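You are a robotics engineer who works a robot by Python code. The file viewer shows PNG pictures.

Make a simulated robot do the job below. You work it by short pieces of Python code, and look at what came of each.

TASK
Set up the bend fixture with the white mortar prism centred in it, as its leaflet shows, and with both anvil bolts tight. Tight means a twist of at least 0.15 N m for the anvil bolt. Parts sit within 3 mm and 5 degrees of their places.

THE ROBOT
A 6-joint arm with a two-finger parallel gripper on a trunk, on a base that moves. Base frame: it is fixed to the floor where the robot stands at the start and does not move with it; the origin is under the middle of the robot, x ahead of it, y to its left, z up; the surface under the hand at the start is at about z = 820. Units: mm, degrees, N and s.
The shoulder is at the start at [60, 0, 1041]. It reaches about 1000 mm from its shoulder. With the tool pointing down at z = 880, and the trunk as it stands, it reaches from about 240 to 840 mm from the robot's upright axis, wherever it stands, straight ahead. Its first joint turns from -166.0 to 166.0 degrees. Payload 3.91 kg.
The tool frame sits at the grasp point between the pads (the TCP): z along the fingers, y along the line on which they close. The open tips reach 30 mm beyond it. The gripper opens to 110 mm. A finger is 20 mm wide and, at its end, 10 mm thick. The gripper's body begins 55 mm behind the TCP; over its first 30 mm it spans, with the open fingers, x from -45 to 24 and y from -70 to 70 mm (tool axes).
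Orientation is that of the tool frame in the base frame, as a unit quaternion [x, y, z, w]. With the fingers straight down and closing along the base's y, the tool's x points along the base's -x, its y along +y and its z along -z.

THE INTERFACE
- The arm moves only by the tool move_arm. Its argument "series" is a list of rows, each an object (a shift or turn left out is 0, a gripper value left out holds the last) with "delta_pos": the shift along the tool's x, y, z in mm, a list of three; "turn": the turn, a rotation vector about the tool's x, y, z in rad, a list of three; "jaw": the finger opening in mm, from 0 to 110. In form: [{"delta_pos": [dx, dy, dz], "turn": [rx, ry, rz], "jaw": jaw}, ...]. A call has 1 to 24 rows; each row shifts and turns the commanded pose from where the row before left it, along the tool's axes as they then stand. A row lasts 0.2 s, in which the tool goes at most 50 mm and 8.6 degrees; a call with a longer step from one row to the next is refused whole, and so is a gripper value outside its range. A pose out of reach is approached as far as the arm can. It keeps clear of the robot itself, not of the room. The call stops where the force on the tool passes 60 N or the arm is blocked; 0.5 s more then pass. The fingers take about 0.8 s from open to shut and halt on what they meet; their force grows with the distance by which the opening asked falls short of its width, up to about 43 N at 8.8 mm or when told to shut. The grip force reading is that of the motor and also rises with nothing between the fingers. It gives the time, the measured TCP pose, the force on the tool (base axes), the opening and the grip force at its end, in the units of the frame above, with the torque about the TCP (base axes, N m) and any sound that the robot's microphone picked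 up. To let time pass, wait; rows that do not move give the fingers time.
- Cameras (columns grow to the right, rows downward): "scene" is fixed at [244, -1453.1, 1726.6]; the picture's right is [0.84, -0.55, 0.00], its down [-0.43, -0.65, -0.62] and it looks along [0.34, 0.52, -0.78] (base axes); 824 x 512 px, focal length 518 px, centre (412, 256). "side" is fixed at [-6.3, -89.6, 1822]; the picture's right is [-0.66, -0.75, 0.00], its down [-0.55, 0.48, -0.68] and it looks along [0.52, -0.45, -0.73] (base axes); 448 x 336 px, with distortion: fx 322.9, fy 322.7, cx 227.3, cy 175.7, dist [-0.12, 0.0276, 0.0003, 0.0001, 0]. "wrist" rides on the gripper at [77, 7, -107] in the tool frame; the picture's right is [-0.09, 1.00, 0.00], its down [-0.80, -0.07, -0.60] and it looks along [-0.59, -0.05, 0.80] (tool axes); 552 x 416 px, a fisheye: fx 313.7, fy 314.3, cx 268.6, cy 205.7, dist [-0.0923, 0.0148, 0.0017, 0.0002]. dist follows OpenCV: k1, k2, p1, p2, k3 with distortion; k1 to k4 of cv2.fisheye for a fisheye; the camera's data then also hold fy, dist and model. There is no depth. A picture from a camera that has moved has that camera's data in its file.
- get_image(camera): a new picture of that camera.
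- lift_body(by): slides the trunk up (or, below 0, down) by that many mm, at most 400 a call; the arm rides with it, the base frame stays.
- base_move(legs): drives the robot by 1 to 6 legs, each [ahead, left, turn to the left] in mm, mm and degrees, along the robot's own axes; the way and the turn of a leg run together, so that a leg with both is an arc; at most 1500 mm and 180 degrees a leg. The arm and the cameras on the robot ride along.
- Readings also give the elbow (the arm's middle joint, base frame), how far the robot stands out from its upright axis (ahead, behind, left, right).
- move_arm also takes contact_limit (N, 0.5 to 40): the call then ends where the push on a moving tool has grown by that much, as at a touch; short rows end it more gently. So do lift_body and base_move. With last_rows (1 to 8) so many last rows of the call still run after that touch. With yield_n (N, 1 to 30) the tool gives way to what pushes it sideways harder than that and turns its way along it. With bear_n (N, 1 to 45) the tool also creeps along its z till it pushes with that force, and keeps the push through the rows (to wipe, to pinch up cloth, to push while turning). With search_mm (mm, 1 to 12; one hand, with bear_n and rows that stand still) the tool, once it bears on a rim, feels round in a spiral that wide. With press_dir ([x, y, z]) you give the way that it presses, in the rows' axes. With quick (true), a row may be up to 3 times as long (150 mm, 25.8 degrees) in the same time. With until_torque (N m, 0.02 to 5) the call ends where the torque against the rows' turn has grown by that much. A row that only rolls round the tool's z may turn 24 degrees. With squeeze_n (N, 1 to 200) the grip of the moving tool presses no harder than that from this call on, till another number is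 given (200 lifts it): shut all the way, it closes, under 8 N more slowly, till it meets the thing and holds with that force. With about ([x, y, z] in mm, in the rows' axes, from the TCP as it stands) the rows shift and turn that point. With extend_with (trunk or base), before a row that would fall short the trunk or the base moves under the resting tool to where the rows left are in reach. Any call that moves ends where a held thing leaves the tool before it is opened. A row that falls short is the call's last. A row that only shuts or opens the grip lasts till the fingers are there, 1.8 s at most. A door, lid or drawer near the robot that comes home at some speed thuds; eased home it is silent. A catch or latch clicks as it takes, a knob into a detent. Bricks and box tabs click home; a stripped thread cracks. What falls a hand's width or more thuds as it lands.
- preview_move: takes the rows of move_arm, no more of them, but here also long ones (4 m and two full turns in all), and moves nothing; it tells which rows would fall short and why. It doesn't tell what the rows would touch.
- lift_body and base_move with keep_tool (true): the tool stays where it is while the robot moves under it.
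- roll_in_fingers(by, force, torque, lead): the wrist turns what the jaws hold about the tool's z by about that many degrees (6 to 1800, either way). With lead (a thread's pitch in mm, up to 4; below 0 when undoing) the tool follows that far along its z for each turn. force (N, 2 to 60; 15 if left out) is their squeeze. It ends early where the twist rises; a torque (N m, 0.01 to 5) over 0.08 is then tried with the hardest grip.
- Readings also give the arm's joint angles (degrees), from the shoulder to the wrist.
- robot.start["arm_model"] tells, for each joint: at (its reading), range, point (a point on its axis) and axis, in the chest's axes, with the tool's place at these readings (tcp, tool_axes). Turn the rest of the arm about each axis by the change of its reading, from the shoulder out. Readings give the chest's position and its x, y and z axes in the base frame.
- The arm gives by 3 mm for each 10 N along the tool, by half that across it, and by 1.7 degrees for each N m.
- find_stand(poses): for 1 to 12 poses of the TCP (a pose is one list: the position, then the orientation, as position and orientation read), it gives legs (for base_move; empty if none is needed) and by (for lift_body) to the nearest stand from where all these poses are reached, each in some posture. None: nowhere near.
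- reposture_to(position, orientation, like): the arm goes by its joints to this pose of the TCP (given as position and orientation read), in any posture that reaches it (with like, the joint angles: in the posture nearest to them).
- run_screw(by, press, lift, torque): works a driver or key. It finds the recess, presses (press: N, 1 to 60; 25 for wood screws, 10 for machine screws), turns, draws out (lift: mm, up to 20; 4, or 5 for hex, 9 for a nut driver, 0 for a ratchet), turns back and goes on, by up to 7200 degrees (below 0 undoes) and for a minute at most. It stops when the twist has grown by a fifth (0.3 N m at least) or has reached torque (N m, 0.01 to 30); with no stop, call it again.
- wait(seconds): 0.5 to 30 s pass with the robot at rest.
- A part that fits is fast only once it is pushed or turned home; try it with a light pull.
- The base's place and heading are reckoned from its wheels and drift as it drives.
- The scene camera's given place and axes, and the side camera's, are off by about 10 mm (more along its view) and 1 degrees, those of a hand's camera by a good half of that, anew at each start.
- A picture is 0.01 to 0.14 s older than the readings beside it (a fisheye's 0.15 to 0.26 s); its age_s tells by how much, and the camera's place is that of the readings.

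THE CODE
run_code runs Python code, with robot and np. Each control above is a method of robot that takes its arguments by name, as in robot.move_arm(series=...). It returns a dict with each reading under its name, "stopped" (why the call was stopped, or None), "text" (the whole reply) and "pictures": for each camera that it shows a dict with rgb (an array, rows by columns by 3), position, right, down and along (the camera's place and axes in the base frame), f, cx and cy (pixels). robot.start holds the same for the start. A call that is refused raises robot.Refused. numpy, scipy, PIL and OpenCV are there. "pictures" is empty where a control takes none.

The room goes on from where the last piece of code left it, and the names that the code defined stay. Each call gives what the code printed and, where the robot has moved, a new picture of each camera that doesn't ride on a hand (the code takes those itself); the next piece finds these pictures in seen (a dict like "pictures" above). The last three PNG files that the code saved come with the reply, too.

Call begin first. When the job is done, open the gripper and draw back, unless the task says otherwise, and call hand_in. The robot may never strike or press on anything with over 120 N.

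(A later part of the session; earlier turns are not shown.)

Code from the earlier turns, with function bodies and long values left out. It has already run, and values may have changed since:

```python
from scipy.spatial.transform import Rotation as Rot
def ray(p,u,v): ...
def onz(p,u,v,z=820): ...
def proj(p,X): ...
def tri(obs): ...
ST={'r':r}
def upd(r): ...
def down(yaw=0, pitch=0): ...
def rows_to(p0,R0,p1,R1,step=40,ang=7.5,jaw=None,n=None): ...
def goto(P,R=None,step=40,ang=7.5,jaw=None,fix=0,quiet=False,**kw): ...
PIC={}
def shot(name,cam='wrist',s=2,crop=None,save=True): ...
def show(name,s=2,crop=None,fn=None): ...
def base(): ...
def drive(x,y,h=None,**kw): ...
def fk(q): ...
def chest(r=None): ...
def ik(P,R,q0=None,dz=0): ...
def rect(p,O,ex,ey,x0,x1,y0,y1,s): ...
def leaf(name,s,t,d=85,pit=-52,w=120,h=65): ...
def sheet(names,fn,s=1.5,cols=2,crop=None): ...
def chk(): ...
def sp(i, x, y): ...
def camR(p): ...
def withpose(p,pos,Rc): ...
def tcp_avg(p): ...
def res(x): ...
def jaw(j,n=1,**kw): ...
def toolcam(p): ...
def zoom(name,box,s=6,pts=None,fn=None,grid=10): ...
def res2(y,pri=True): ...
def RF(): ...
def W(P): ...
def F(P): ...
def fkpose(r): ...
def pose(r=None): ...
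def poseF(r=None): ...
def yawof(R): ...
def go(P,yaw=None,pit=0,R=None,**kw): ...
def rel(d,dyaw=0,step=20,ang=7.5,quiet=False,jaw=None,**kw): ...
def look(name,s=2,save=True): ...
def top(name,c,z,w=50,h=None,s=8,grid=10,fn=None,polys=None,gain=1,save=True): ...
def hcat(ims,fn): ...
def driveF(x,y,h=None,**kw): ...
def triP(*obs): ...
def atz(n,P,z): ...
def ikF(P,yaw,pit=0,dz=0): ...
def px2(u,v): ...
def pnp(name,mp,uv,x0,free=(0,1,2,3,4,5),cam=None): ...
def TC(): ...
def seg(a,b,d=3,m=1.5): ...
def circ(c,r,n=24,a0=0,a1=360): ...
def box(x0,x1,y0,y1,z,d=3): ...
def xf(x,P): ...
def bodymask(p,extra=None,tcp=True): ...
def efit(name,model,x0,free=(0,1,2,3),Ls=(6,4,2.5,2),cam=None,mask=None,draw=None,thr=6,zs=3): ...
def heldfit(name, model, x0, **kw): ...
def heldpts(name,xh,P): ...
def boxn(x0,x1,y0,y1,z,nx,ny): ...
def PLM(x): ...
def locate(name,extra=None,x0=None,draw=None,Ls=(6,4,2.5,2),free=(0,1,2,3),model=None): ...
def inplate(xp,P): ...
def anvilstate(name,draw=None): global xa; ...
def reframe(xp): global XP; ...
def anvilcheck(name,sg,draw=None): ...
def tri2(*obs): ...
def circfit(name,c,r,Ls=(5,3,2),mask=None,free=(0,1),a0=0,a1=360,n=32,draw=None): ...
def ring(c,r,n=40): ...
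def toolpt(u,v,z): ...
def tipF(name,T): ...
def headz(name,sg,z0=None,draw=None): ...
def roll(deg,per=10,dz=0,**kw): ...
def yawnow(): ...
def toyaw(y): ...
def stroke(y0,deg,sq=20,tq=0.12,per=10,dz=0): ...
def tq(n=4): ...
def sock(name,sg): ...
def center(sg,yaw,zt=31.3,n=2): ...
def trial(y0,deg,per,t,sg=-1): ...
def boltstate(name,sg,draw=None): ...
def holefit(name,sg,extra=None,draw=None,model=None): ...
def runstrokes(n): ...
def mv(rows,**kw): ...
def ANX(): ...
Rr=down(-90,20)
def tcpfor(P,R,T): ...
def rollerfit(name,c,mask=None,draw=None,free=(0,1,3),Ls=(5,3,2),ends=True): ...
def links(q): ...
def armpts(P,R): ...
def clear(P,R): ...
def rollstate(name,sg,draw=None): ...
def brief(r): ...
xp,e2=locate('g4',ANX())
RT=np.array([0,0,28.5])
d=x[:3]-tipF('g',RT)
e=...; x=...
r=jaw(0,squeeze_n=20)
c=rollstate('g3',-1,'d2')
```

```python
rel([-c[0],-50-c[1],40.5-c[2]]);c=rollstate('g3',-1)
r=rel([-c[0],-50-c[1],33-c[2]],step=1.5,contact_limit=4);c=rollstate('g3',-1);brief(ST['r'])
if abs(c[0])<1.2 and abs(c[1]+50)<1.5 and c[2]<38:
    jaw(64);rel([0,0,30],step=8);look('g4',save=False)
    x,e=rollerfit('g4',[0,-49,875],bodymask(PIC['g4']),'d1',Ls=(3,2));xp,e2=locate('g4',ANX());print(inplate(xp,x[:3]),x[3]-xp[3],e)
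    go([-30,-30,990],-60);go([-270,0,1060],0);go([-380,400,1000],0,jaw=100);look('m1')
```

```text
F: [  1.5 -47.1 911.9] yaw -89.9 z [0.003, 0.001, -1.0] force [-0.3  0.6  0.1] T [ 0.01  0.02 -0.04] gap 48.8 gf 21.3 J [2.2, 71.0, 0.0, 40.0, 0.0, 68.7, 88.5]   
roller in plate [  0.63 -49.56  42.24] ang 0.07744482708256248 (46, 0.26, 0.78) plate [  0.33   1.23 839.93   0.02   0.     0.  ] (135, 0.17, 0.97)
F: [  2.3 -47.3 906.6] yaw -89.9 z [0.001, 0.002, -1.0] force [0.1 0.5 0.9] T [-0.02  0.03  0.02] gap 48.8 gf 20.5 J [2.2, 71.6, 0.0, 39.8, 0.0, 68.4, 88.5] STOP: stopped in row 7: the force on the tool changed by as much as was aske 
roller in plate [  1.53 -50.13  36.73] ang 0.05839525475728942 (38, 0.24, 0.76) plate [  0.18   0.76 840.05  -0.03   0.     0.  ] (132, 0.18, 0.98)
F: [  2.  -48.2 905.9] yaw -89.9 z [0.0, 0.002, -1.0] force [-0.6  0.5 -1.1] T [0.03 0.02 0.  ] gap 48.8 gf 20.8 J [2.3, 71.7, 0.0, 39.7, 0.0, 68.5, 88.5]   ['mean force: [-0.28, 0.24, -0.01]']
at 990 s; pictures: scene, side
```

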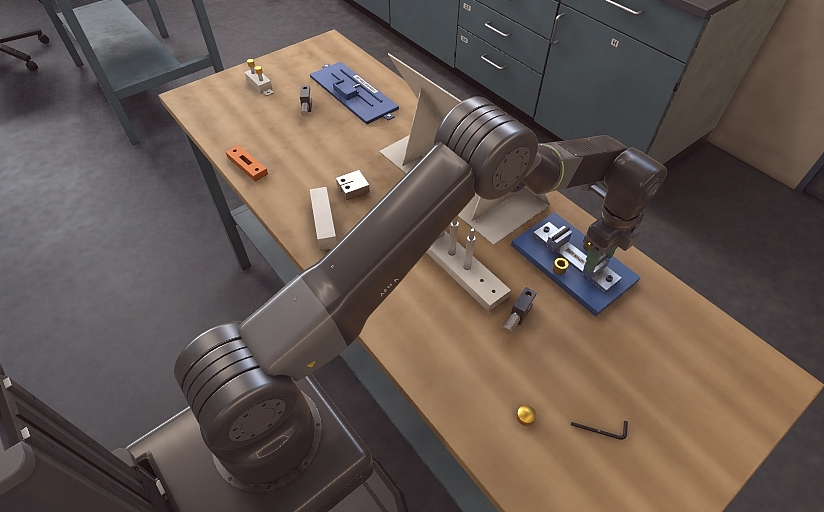

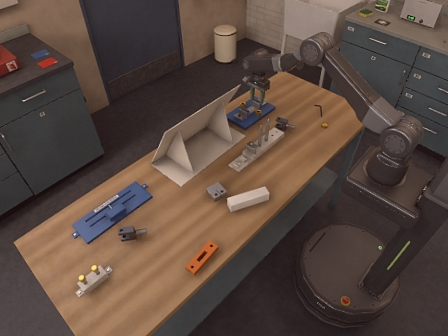

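```python
rel([-1.7,0,0.5],step=0.6,contact_limit=8);c=rollstate('g3',-1)
if abs(c[0])>0.9:
    rel([-c[0],0,0],step=0.6,contact_limit=8);c=rollstate('g3',-1)
if abs(c[0])<1.2 and abs(c[1]+50)<1.5 and c[2]<38.5:
    jaw(64);rel([0,0,30],step=8);look('g4',save=False)
    x,e=rollerfit('g4',[0,-49,875],bodymask(PIC['g4']),'d1',Ls=(3,2));xp,e2=locate('g4',ANX());print(inplate(xp,x[:3]),x[3]-xp[3],e)
    go([-30,-30,990],-60);go([-270,0,1060],0);go([-390,440,1000],0,jaw=100);look('m1')
```

```text
F: [  0.3 -46.9 907. ] yaw -89.9 z [0.0, 0.002, -1.0] force [-0.3 -0.5 -1.1] T [0.   0.02 0.03] gap 48.8 gf 21.1 J [2.2, 71.3, 0.0, 40.3, 0.0, 68.3, 88.5]   
roller in plate [ -0.11 -48.89  38.21] ang 0.5933985402952207 (39, 0.3, 0.62) plate [  0.11   1.01 840.23  -0.02   0.     0.  ] (132, 0.19, 0.98)
F: [  0.3 -47.3 937.4] yaw -89.9 z [0.0, 0.002, -1.0] force [-0.3 -0.4 -0.1] T [ 0.02 -0.02 -0.03] gap 63.8 gf 0.0 J [2.2, 69.0, 0.0, 39.9, 0.1, 71.0, 88.5]   
[ -1.02 -49.79  35.  ] -0.0625971162933511 (58, 0.5, 0.69)
F: [-29.9 -30.  989.4] yaw -60.0 z [-0.005, -0.007, -1.0] force [-0.5  1.1  0. ] T [ 0.01 -0.    0.  ] gap 63.8 gf 0.1 J [0.7, 61.1, 0.0, 47.8, -0.4, 71.3, 60.2]   
F: [-271.4   -1.7 1058.7] yaw 0.2 z [0.005, 0.002, -1.0] force [-0.  -0.4 -1. ] T [-0.   -0.02 -0.01] gap 63.8 gf 0.1 J [-2.9, 28.7, 0.0, 95.5, 0.1, 55.5, 3.5]   
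F: [-385.5  445.2 1001.2] yaw -0.4 z [-0.001, 0.002, -1.0] force [0.1 0.9 0.1] T [0.   0.01 0.04] gap 100.0 gf 0.0 J [-58.0, 42.5, 0.0, 83.2, 0.2, 54.2, 59.1]
at 1001 s; pictures: scene, side, d1.png, m1.png
```

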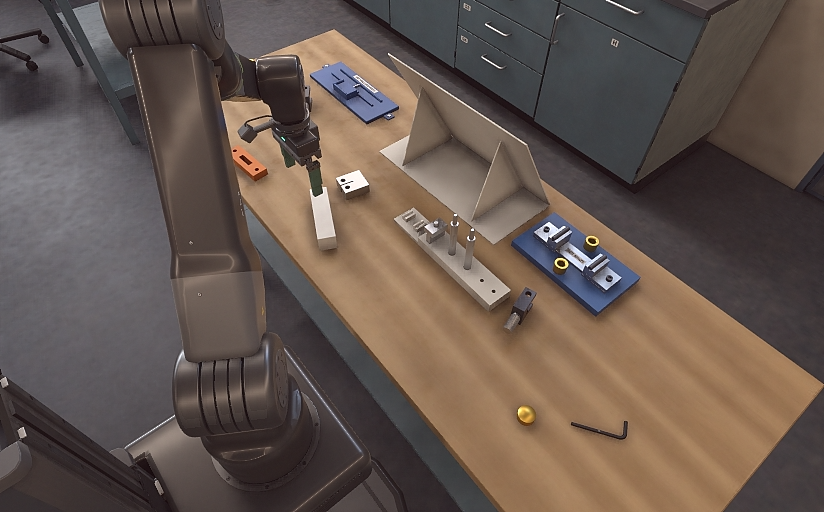

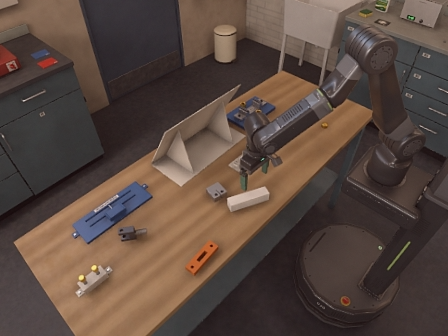

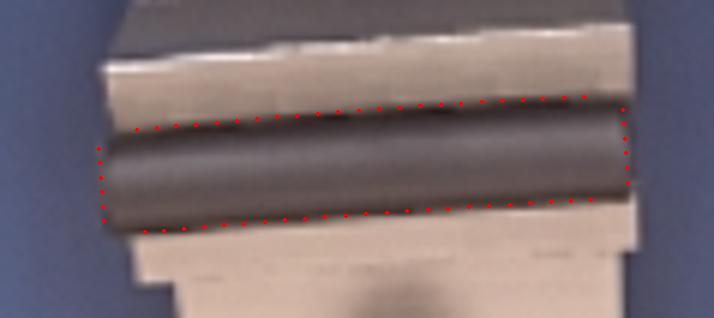

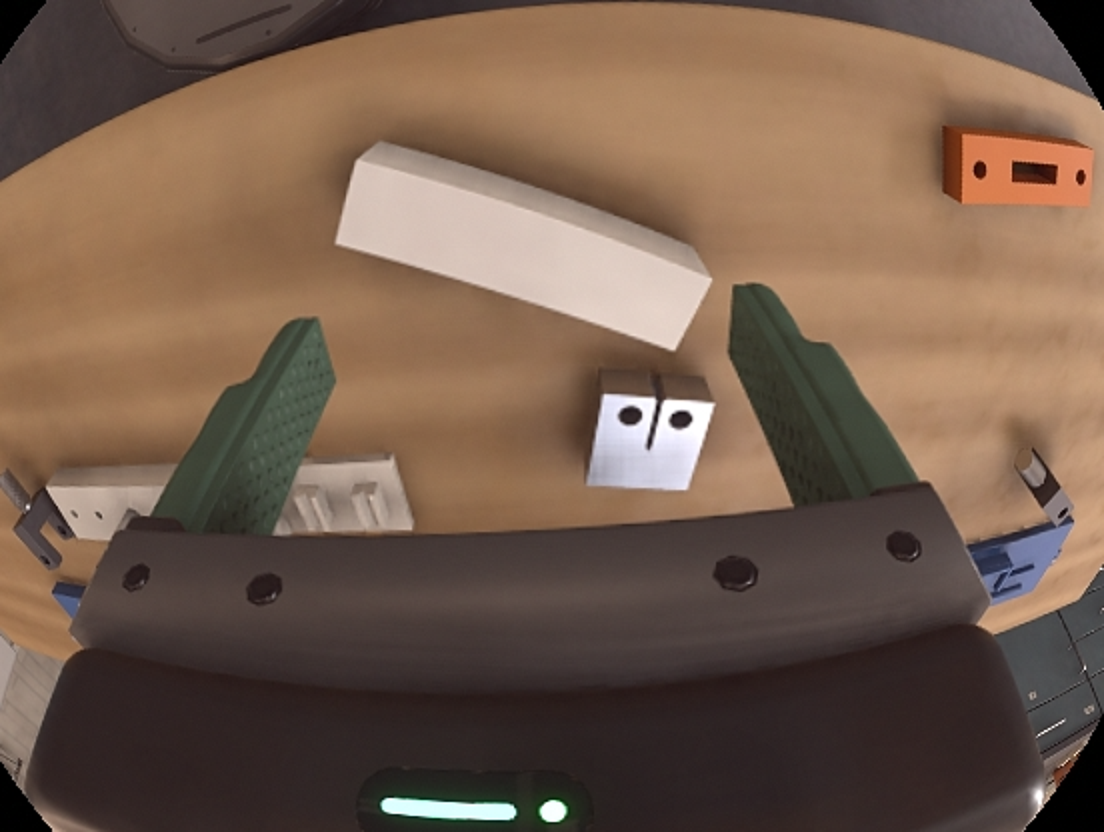

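```python
def PRM(x):
    return boxn(-x[6],x[6],-x[7],x[7],0,40,12)
x,e=pnp('m1',[(-80,20,0),(-80,-20,0),(80,-20,0),(80,20,0),(-80,20,-40),(80,20,-40)],[px2(356,160),px2(336,243),px2(675,350),px2(711,279),px2(380,142),px2(692,246)],[-350,450,859,65,0,0],free=(0,1,2,3));print(x,e)
xm,e=efit('m1',PRM,np.r_[x,80,20],Ls=(3,2),free=(0,1,2,3,7));print(xm,e)
go(xf(xm,[-40,0,110]),xm[3],jaw=70);look('m2')
xm,e=efit('m2',PRM,xm,Ls=(6,4,2),mask=bodymask(PIC['m2']),draw='d1');print(xm,e)
```

```text
[-360.7   439.73  856.06   64.98    0.      0.  ] 0.38
[-361.38  439.75  857.63   64.87    0.      0.     80.     19.89] (104, 0.05, 1.0)
F: [-381.1  400.8  967.8] yaw 65.0 z [0.003, -0.002, -1.0] force [-0.2  0.9  0.1] T [ 0.01 -0.04  0.02] gap 70.2 gf 0.2 J [-55.0, 42.9, 0.0, 90.3, -0.2, 46.6, -9.1]   
[-360.6   440.74  857.65   64.64    0.      0.     80.     19.89] (104, 0.12, 1.0)
at 1005 s; pictures: scene, side, m2.png, d1.png
```

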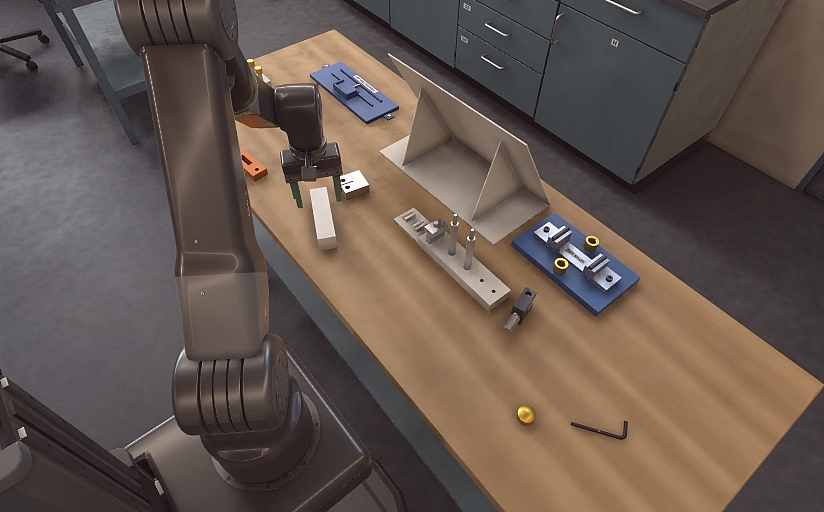

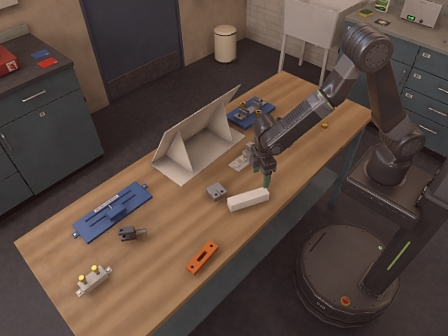

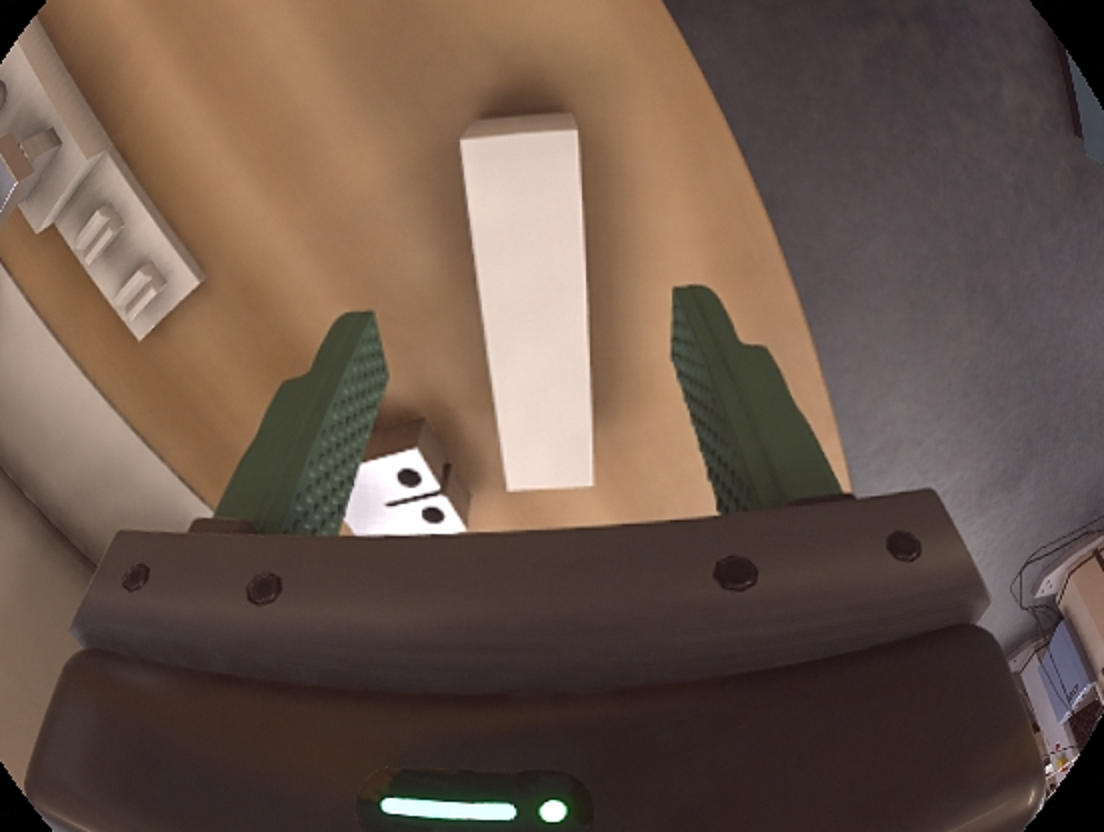

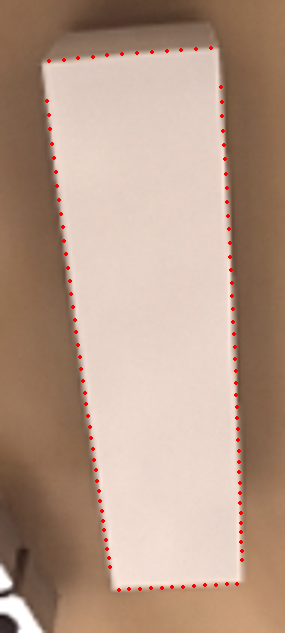

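```python
xm[7]=20
go(xf(xm,[-6,0,35]),xm[3],jaw=62);look('g',save=False)
x,e=efit('g',PRM,xm,Ls=(6,4,2),mask=bodymask(PIC['g']));print(x,e,inplate(x,PIC['g']['tcp'][0]))
rel(xf(x,[-6,0,1])-PIC['g']['tcp'][0],contact_limit=6);look('g',save=False)
x,e=efit('g',PRM,x,Ls=(6,4,2),mask=bodymask(PIC['g']));d=inplate(x,PIC['g']['tcp'][0]);print(x,e,d)
if abs(d[1])>1.2:rel(Rot.from_euler('z',x[3],degrees=True).apply([0,-d[1],0]))
r=jaw(0,squeeze_n=200);brief(r)
rel([0,0,50],step=6);look('g2');brief(ST['r'])
PRB=[(a,b,c) for a in (-80,80) for b in (-20,20) for c in (0,-40)]
xh,e=heldfit('g2',PRM,[6,0,-1,0,0,0,80,20],mask=bodymask(PIC['g2'])*0+(np.arange(416)[:,None]>135),free=(0,1,2,3),draw='d1');print(xh,e)
```

```text
F: [-360.2  435.3  889.3] yaw 64.5 z [-0.002, 0.004, -1.0] force [-0.2 -0.1 -0.6] T [-0.01  0.    0.01] gap 61.8 gf 0.0 J [-55.0, 54.6, 0.0, 83.5, 0.4, 41.7, -8.9]   
[-360.48  441.    857.28   64.65    0.      0.     80.     20.  ] (84, 0.11, 1.0) [-5.4  -2.92 32.02]
F: [-364.5  434.6  861.2] yaw 64.5 z [-0.001, 0.004, -1.0] force [ 0.1 -0.7  0.3] T [ 0.    0.01 -0.01] gap 61.8 gf 0.0 J [-55.4, 57.6, 0.0, 83.8, 0.4, 38.4, -8.6]   
[-360.58  441.05  858.08   64.71    0.      0.     80.     20.  ] (66, 0.13, 1.0) [-7.4   0.65  3.13]
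F: [-364.5  435.   861.3] yaw 64.5 z [-0.0, 0.002, -1.0] force [ 0.2 -0.1 -0.4] T [ 0.03 -0.13 -0.03] gap 39.7 gf 43.2 J [-55.5, 57.6, 0.0, 83.8, 0.2, 38.4, -8.3]   ['mean force: [-0.01, -0.03, -0.11]']
F: [-365.7  434.8  912.6] yaw 64.5 z [-0.005, 0.001, -1.0] force [-0.5 -0.6 -6. ] T [-0.01  0.01  0.  ] gap 39.7 gf 42.5 J [-55.6, 51.8, 0.0, 84.1, 0.4, 44.1, -8.3]   
F: [-365.4  435.1  912.9] yaw 64.6 z [-0.005, 0.001, -1.0] force [-0.   0.8 -5. ] T [-0.03  0.01  0.  ] gap 39.7 gf 43.3 J [-55.6, 51.8, 0.0, 84.0, 0.4, 44.2, -8.4]   ['mean force: [-0.03, -0.11, -5.56]']
[ 7.58  0.89 -2.72  0.92  0.    0.   80.   20.  ] (33, 0.2, 0.91)
at 1012 s; pictures: scene, side, g2.png, d1.png
```

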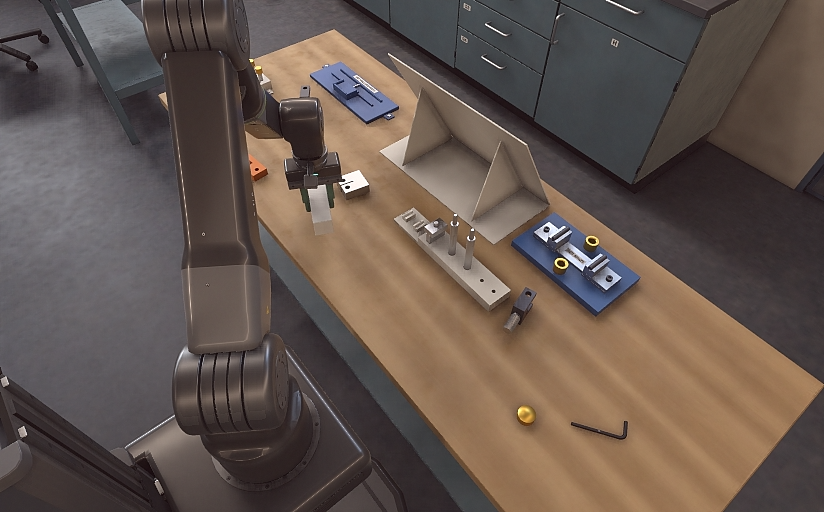

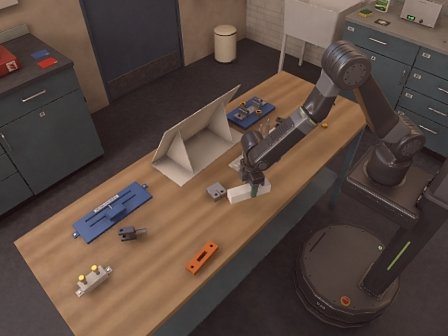

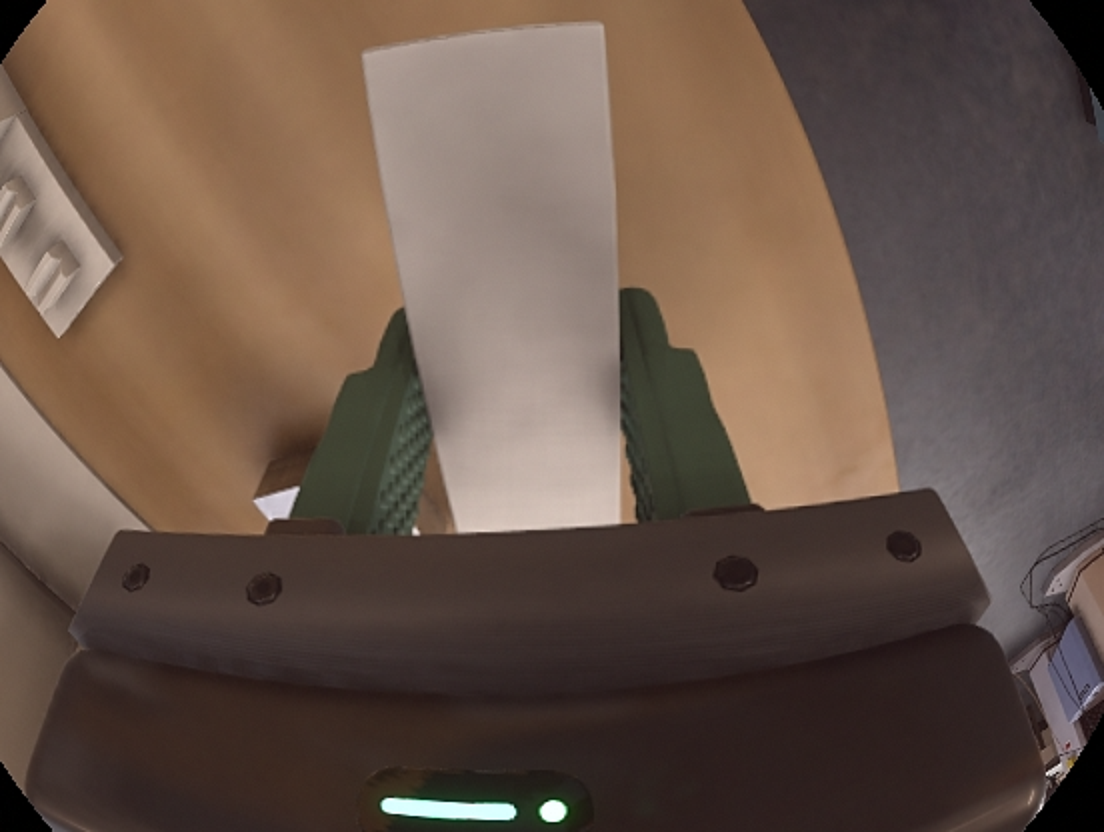

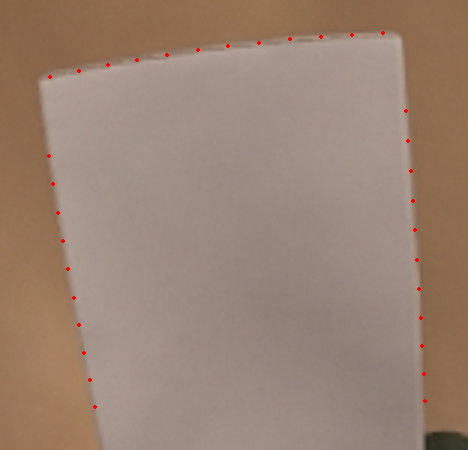

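```python
mk=np.zeros((416,552),np.uint8);mk[255:]=1
PRM0=np.vstack([seg((-78,s*20,0),(50,s*20,0),2) for s in (1,-1)]+[seg((-80,-20,0),(-80,20,0),1.5)])
xh,e=heldfit('g2',PRM0,xh[:6],mask=mk,free=(0,1,2,3,4),draw='d1',Ls=(3,2,2));print(xh,e)
go([-350,400,1060],80,step=30);go([-280,-10,1060],90,step=30);go([-30,-10,990],90,step=30);go([0,-7,945],90,step=15)
def prismstate(name,draw=None):
    global xh
    look(name,save=False)
    xh,e1=heldfit(name,PRM0,xh[:6],mask=mk,free=(0,1,2,3,4),Ls=(3,2,2))
    xp,e=locate(name,ANX()+[heldpts(name,xh,PRB)],draw=draw)
    A=inplate(xp,heldpts(name,xh,[(0,0,-40),(-80,0,-40),(80,0,-40)]));d=A[2]-A[1]
    print('held',xh,e1,'plate',xp,e);print('bottom centre',A[0],'ang %.2f'%np.degrees(np.arctan2(d[1],d[0])),'dz ends %.2f'%d[2]);return A[0],np.degrees(np.arctan2(d[1],d[0]))
c,a=prismstate('g3','d2');show('g3')
```

```text
[ 7.89  0.06 -3.06  0.08  0.44  0.  ] (130, 0.19, 0.94)
F: [-348.1  401.8 1057.2] yaw 80.0 z [0.003, 0.002, -1.0] force [ 0.3  0.5 -5.7] T [-0.03  0.02  0.02] gap 39.7 gf 42.8 J [-52.0, 36.7, 0.0, 82.4, -0.1, 60.6, -27.1]   
F: [-280.2  -14.4 1062.3] yaw 89.8 z [0.003, -0.002, -1.0] force [-0.5 -0.1 -5.8] T [-0.01  0.06 -0.01] gap 39.7 gf 43.4 J [-1.4, 27.5, 0.0, 96.6, -0.1, 55.7, -87.5]   
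F: [-31.2  -7.  990.4] yaw 90.3 z [0.0, -0.003, -1.0] force [-0.6  0.1 -4.6] T [-0.03 -0.01 -0.02] gap 39.7 gf 42.8 J [-1.3, 60.3, 0.0, 49.1, -0.2, 70.5, -88.1]   
F: [ -0.7  -6.9 943.9] yaw 89.8 z [0.003, 0.001, -1.0] force [ 0.6 -0.5 -5.4] T [-0.05  0.01 -0.01] gap 39.7 gf 42.9 J [-1.1, 67.6, 0.0, 41.6, 0.1, 70.5, -87.9]   
held [ 7.26  0.01 -2.85  0.07  0.68  0.  ] (129, 0.11, 0.95) plate [  1.41   0.6  839.71  -0.01   0.     0.  ] (87, 0.07, 0.94)
bottom centre [-1.91 -0.35 61.19] ang 89.86 dz ends -1.40
at 1022 s; pictures: scene, side, d1.png, d2.png, g3.png
```

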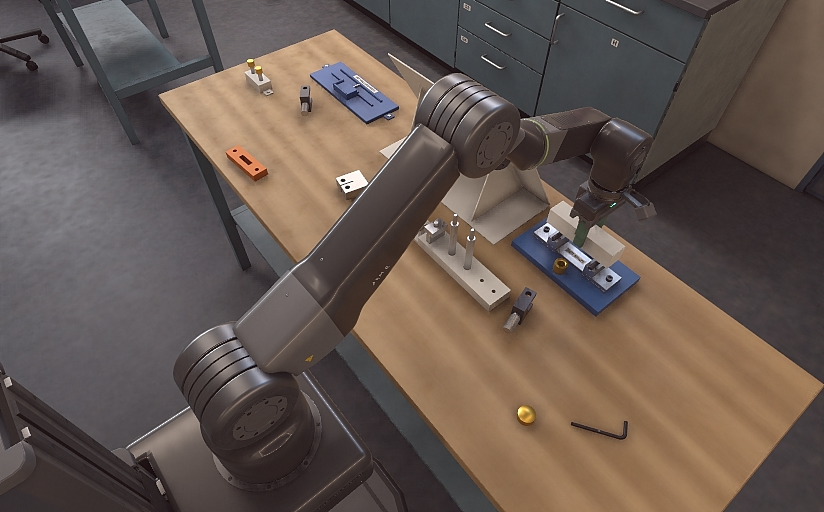

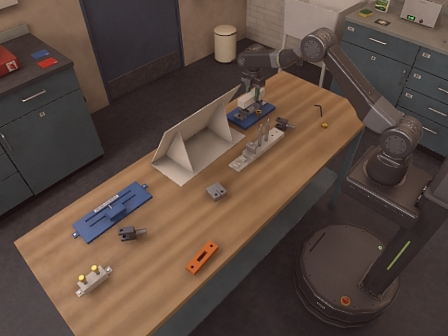

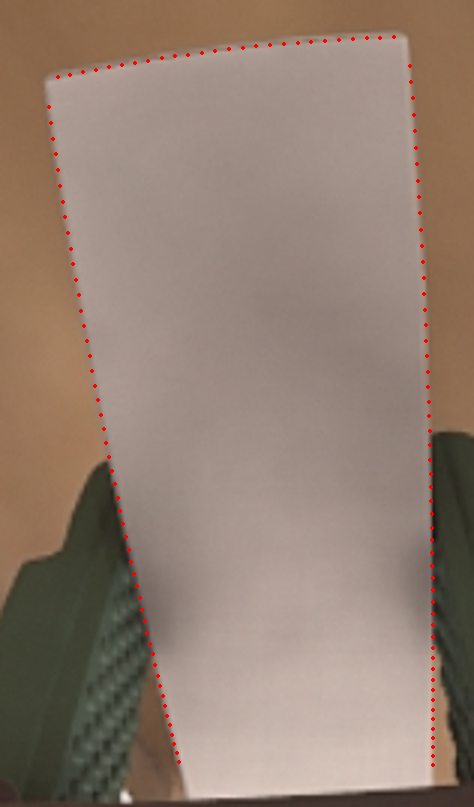

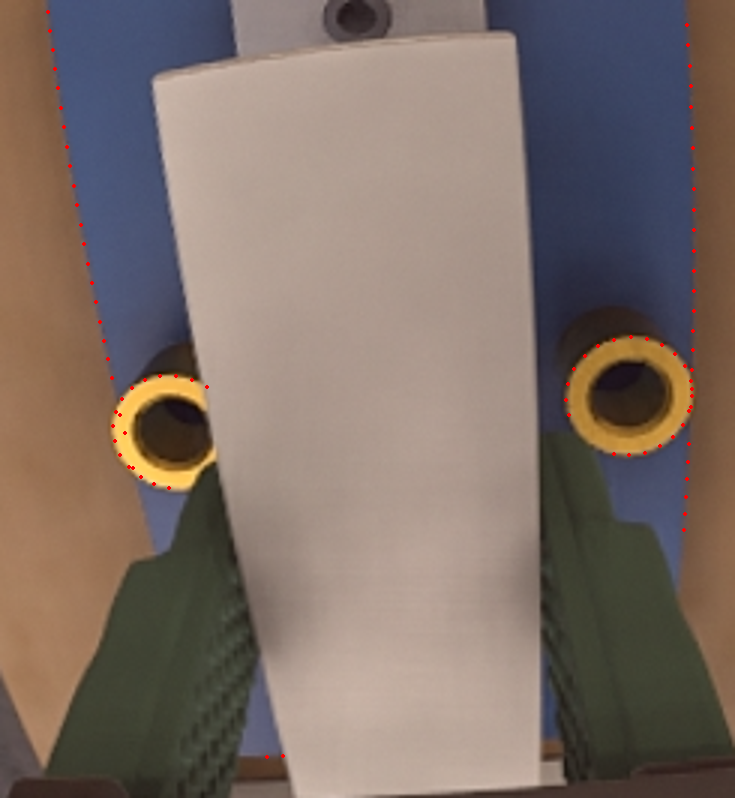

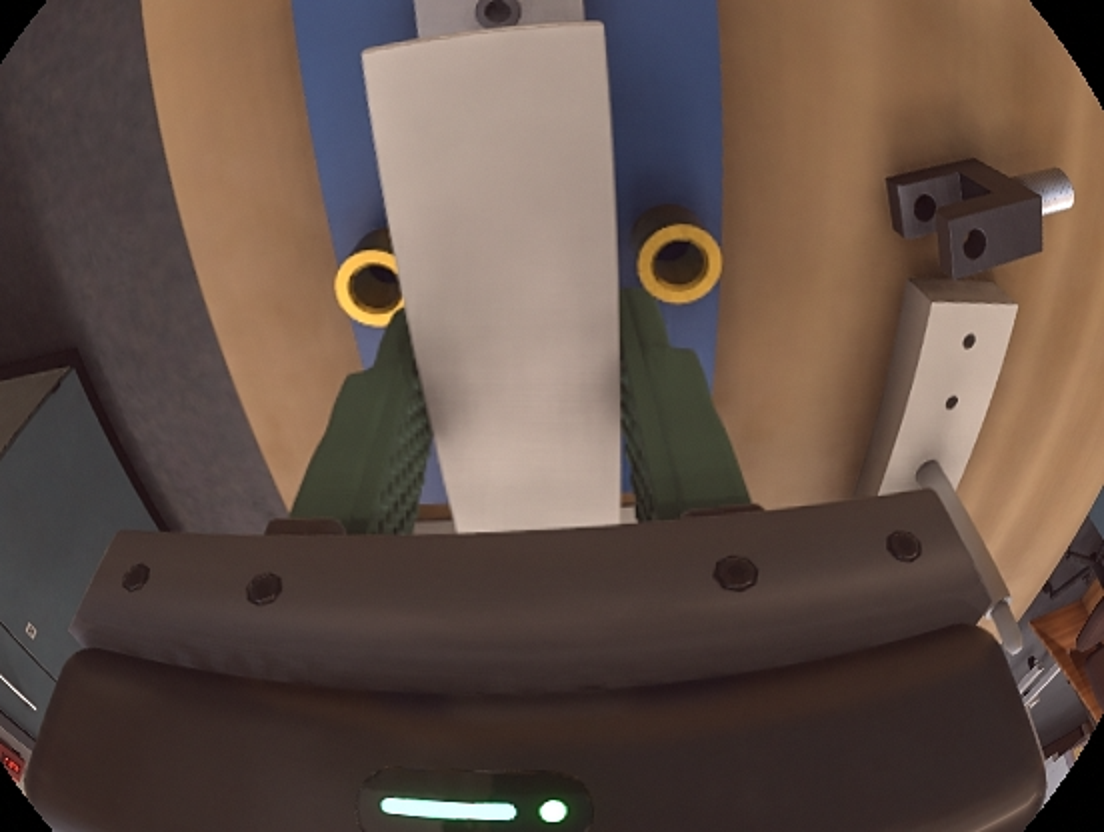

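```python
rel([-c[0],-c[1],45-c[2]],dyaw=90-a,step=8,contact_limit=6);c,a=prismstate('g3')
rel([-c[0],-c[1],42.5-c[2]],step=2,contact_limit=6);c,a=prismstate('g3')
r=rel([-c[0]*.7,-c[1]*.7,-6],step=1,contact_limit=6);c,a=prismstate('g3');brief(ST['r'])
```

```text
F: [  0.8  -6.2 926.6] yaw 89.8 z [0.002, 0.002, -1.0] force [ 0.2 -0.3 -5.6] T [-0.02 -0.01 -0.02] gap 39.7 gf 42.5 J [-1.2, 69.1, 0.0, 41.4, 0.1, 69.3, -87.9]   
held [ 7.24  0.02 -2.86  0.07  0.7   0.  ] (129, 0.11, 0.96) plate [  1.23   0.27 839.73  -0.     0.     0.  ] (85, 0.11, 0.91)
bottom centre [-0.53 -0.25 44.55] ang 89.87 dz ends -1.41
F: [  1.2  -6.  926. ] yaw 89.8 z [0.003, 0.002, -1.0] force [-0.3 -0.8 -4.6] T [-0.01 -0.01 -0.02] gap 39.7 gf 43.5 J [-1.2, 69.2, 0.0, 41.4, 0.1, 69.1, -87.8]   
held [ 7.25  0.01 -2.87  0.08  0.68  0.  ] (129, 0.1, 0.96) plate [  1.4    0.79 839.84  -0.03   0.     0.  ] (84, 0.11, 0.9)
bottom centre [-0.25  0.34 42.78] ang 89.87 dz ends -1.41
F: [  1.4  -5.2 923.1] yaw 89.8 z [0.001, 0.001, -1.0] force [-1.2 -0.8 -2.2] T [-0.05  0.07  0.01] gap 39.7 gf 42.8 J [-1.3, 69.6, 0.0, 41.0, 0.1, 69.2, -87.7] STOP: stopped in row 7: the force on the tool changed by as much as was aske 
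held [ 7.25  0.02 -2.85  0.07  0.7   0.  ] (128, 0.12, 0.94) plate [  0.46   0.6  840.31  -0.03   0.     0.  ] (83, 0.07, 0.92)
bottom centre [ 0.33  0.9  39.91] ang 89.89 dz ends -1.75
F: [  1.2  -5.1 922.8] yaw 89.8 z [0.0, 0.001, -1.0] force [-0.4 -1.3 -3. ] T [-0.02  0.04  0.  ] gap 39.7 gf 43.3 J [-1.3, 69.6, 0.0, 41.1, 0.1, 69.2, -87.7]   ['mean force: [-0.17, -0.69, -2.66]']
at 1027 s; pictures: scene, side
```

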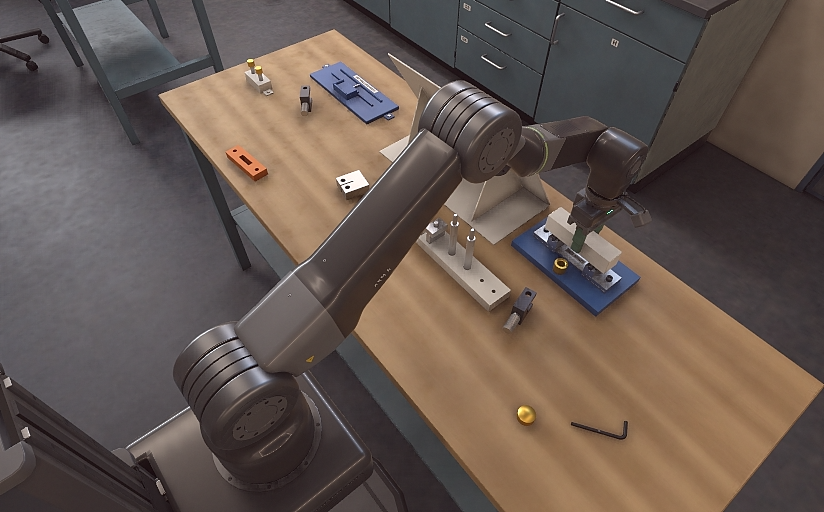

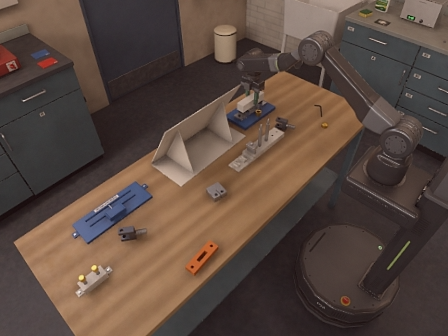

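```python
rel([0,-0.7,-0.8],step=0.5);r=jaw(58);brief(r);rel([0,0,50],step=10)
def PRX():return [xf(np.r_[0,0,920,90,0,0],PRB)]
def prismcheck(name,draw=None,extra=[],mext=None):
    xp,e=locate(name,ANX()+PRX()+extra)
    x,e2=efit(name,PRM,np.r_[xp[:3]+[0,0,80],90,0,0,80,20],Ls=(4,3,2),mask=bodymask(PIC[name],mext),draw=draw)
    print('plate',xp,e,'prism in plate',inplate(xp,x[:3]),'ang %.2f'%(x[3]-xp[3]),e2)
go([0,-30,1010],90,jaw=110);look('v3',save=False);prismcheck('v3','d1')
go([-40,-10,1030],0);look('v4');prismcheck('v4','d2')
```

```text
F: [  1.3  -6.5 922.1] yaw 89.8 z [0.002, 0.003, -1.0] force [ 0.2  2.7 -0.4] T [-0.09  0.05 -0.01] gap 39.7 gf 43.1 J [-1.1, 69.7, 0.0, 41.0, 0.2, 69.2, -87.9]   
F: [  1.4  -6.9 922.7] yaw 89.8 z [0.0, 0.001, -1.0] force [0.3 0.3 0. ] T [-0.01  0.01 -0.01] gap 57.8 gf 0.1 J [-1.1, 69.7, 0.0, 40.9, 0.1, 69.3, -87.9]   ['mean force: [-0.44, 0.05, -1.6]']
F: [  1.1  -5.6 971.3] yaw 89.8 z [0.0, 0.001, -1.0] force [ 0.2  0.1 -0.3] T [-0.05  0.02  0.01] gap 57.8 gf 0.1 J [-1.1, 66.2, 0.0, 39.9, 0.1, 73.8, -87.8]   
F: [   2.2  -32.3 1008.9] yaw 90.3 z [-0.001, 0.004, -1.0] force [-1.3  0.6  0. ] T [-0.02  0.01 -0.01] gap 109.7 gf 0.0 J [1.0, 64.4, 0.0, 37.4, 0.2, 78.2, -90.5]   
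plate [  1.62   1.01 839.59  -0.01   0.     0.  ] (167, 0.09, 0.98) prism in plate [ 0.06 -0.29 79.77] ang 89.92 (104, 0.13, 0.99)
F: [ -42.    -9.5 1032.8] yaw -0.3 z [-0.002, 0.0, -1.0] force [ 0.4 -0.1  0.1] T [-0.   -0.01  0.01] gap 109.7 gf 0.1 J [-1.0, 56.4, 0.0, 49.6, 0.0, 73.9, 2.1]   
plate [ -0.25   1.03 840.15   0.07   0.     0.  ] (145, 0.1, 1.0) prism in plate [ 2.21 -1.82 77.94] ang 90.02 (93, 0.13, 0.99)
at 1036 s; pictures: scene, side, d1.png, v4.png, d2.png
```

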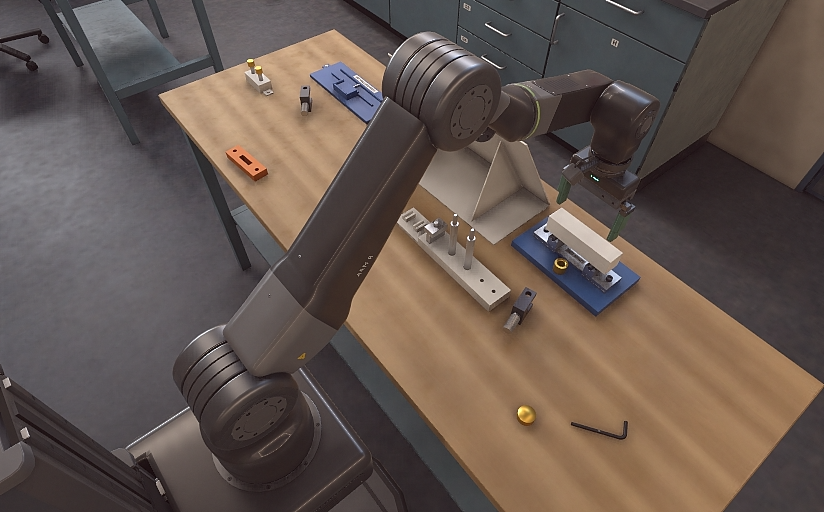

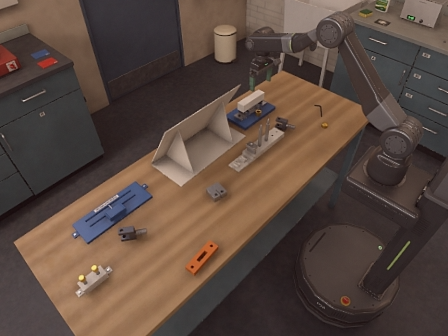

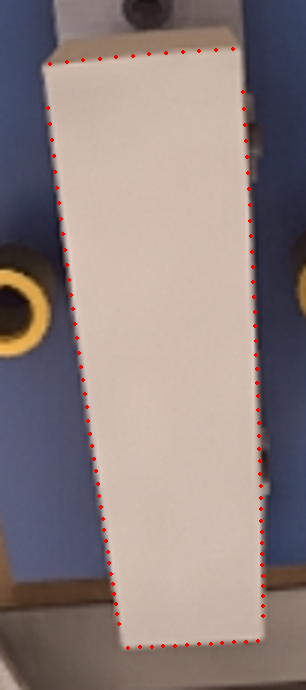

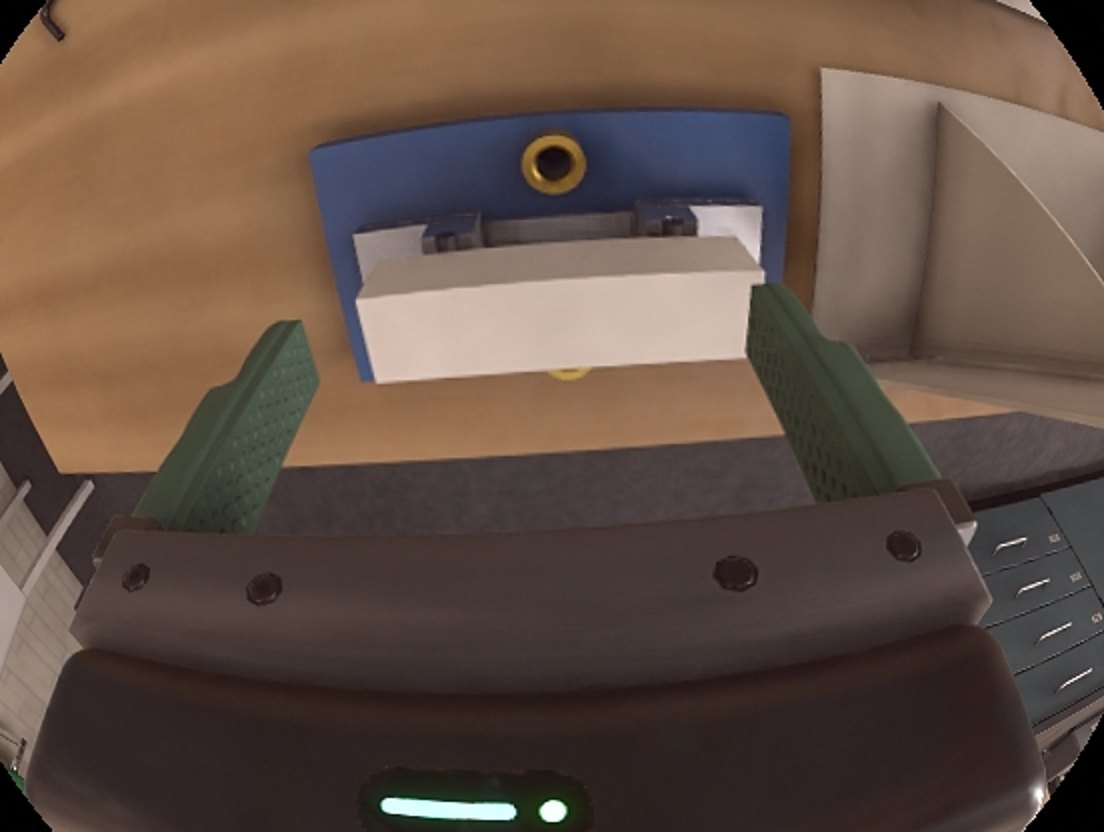

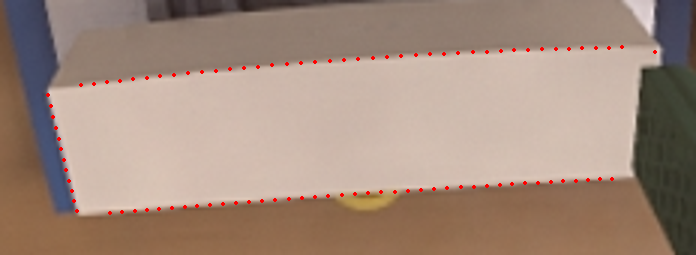

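```python
go([-240,60,1040],0);go([-270,148,980],0,-12);look('k1')
go([-199,70,1010],90);look('k2')
```

```text
F: [-239.7   62.8 1041.6] yaw -0.1 z [0.001, 0.001, -1.0] force [ 0.5 -0.2  0.4] T [ 0.01 -0.01 -0.03] gap 109.7 gf 0.1 J [-10.6, 33.5, 0.0, 91.2, 0.0, 55.2, 11.6]   
F: [-271.2  148.6  977.5] yaw 0.3 z [0.203, -0.003, -0.979] force [-0.1  0.4  0.5] T [0.02 0.03 0.02] gap 109.7 gf 0.0 J [-24.3, 35.9, 0.0, 105.9, -11.0, 28.0, 34.1]   
F: [-198.9   67.6 1010.7] yaw 89.8 z [0.005, -0.0, -1.0] force [ 0.1  0.4 -0.1] T [0.01 0.03 0.02] gap 109.7 gf 0.1 J [-10.2, 40.4, 0.0, 85.3, -0.1, 54.0, -78.7]
at 1042 s; pictures: scene, side, k1.png, k2.png
```

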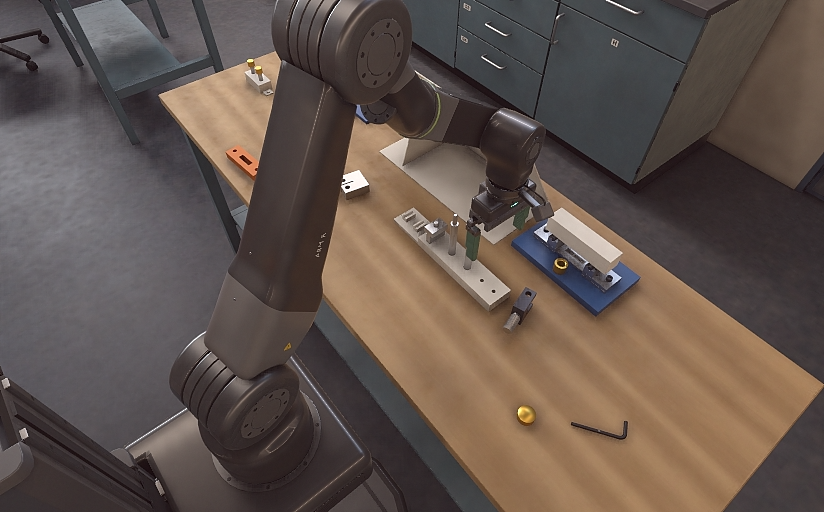

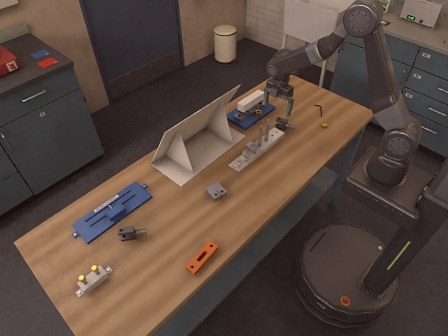

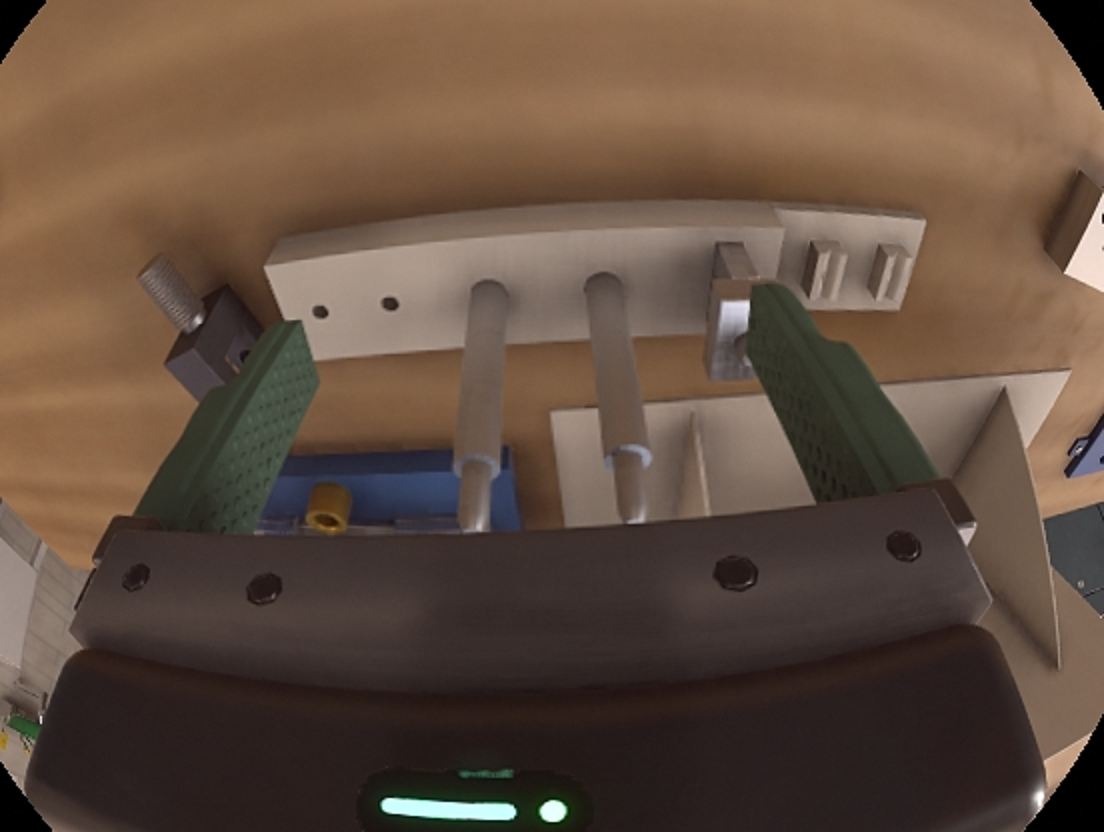

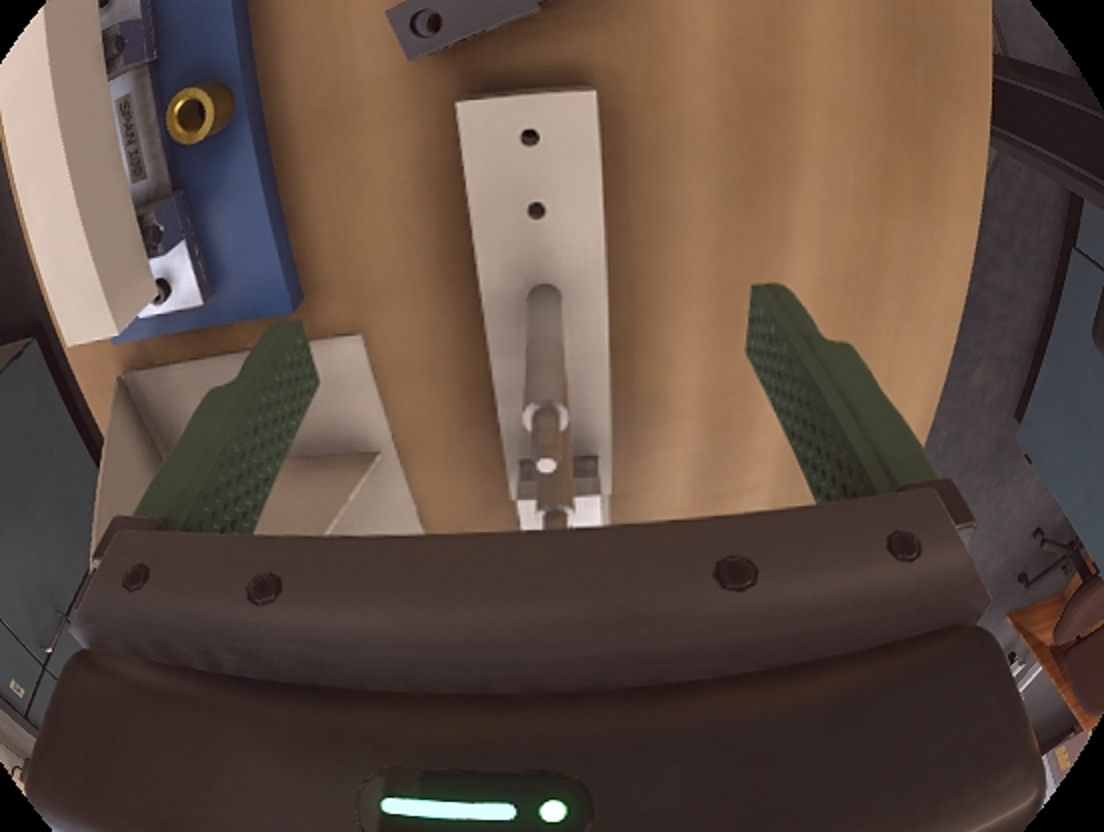

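```python
sh,e=tri2(('k1',477,467),('k2',545.5,417));print('shoulder',sh,e,'foot',tri2(('k1',489,296),('k2',545,299)))
print('tip',[atz('k2',PIC['k2']['position']+100*ray(PIC['k2'],*px2(546,465)),z) for z in (955,960,965)])
print('col2 shoulder',onz(PIC['k1'],*px2(627,457),sh[2]),'foot',onz(PIC['k1'],*px2(604,288),842.5))
hcat([top('k1',sh[:2],sh[2],16,s=20,grid=4,save=False),top('k2',sh[:2],sh[2],16,s=20,grid=4,save=False)],'t')
go([-199,110,1020],0,jaw=32)
go([sh[0],sh[1],sh[2]+62],0);look('g')
```

```text
shoulder [-199.15  125.72  937.01] 0.23 foot (array([-199.03,  125.35,  844.14]), np.float64(0.42))
tip [array([-198.92,  131.91,  955.  ]), array([-199.25,  127.58,  960.  ]), array([-199.57,  123.25,  965.  ])]
col2 shoulder [-199.73  175.39  937.01] foot [-197.79  175.9   842.5 ]
F: [-198.4  109.1 1018. ] yaw -0.1 z [0.003, 0.001, -1.0] force [-1.   0.3 -0.5] T [-0.   -0.02  0.  ] gap 31.3 gf 0.1 J [-14.7, 40.2, 0.0, 84.1, 0.0, 55.5, 15.6]   
F: [-199.3  125.4  999.8] yaw -0.0 z [-0.004, -0.005, -1.0] force [ 0.5 -0.1  0.6] T [-0.   -0.03  0.01] gap 31.3 gf 0.1 J [-16.6, 42.2, 0.0, 84.2, -0.2, 53.8, 17.6]
at 1046 s; pictures: scene, side, t.png, g.png
```

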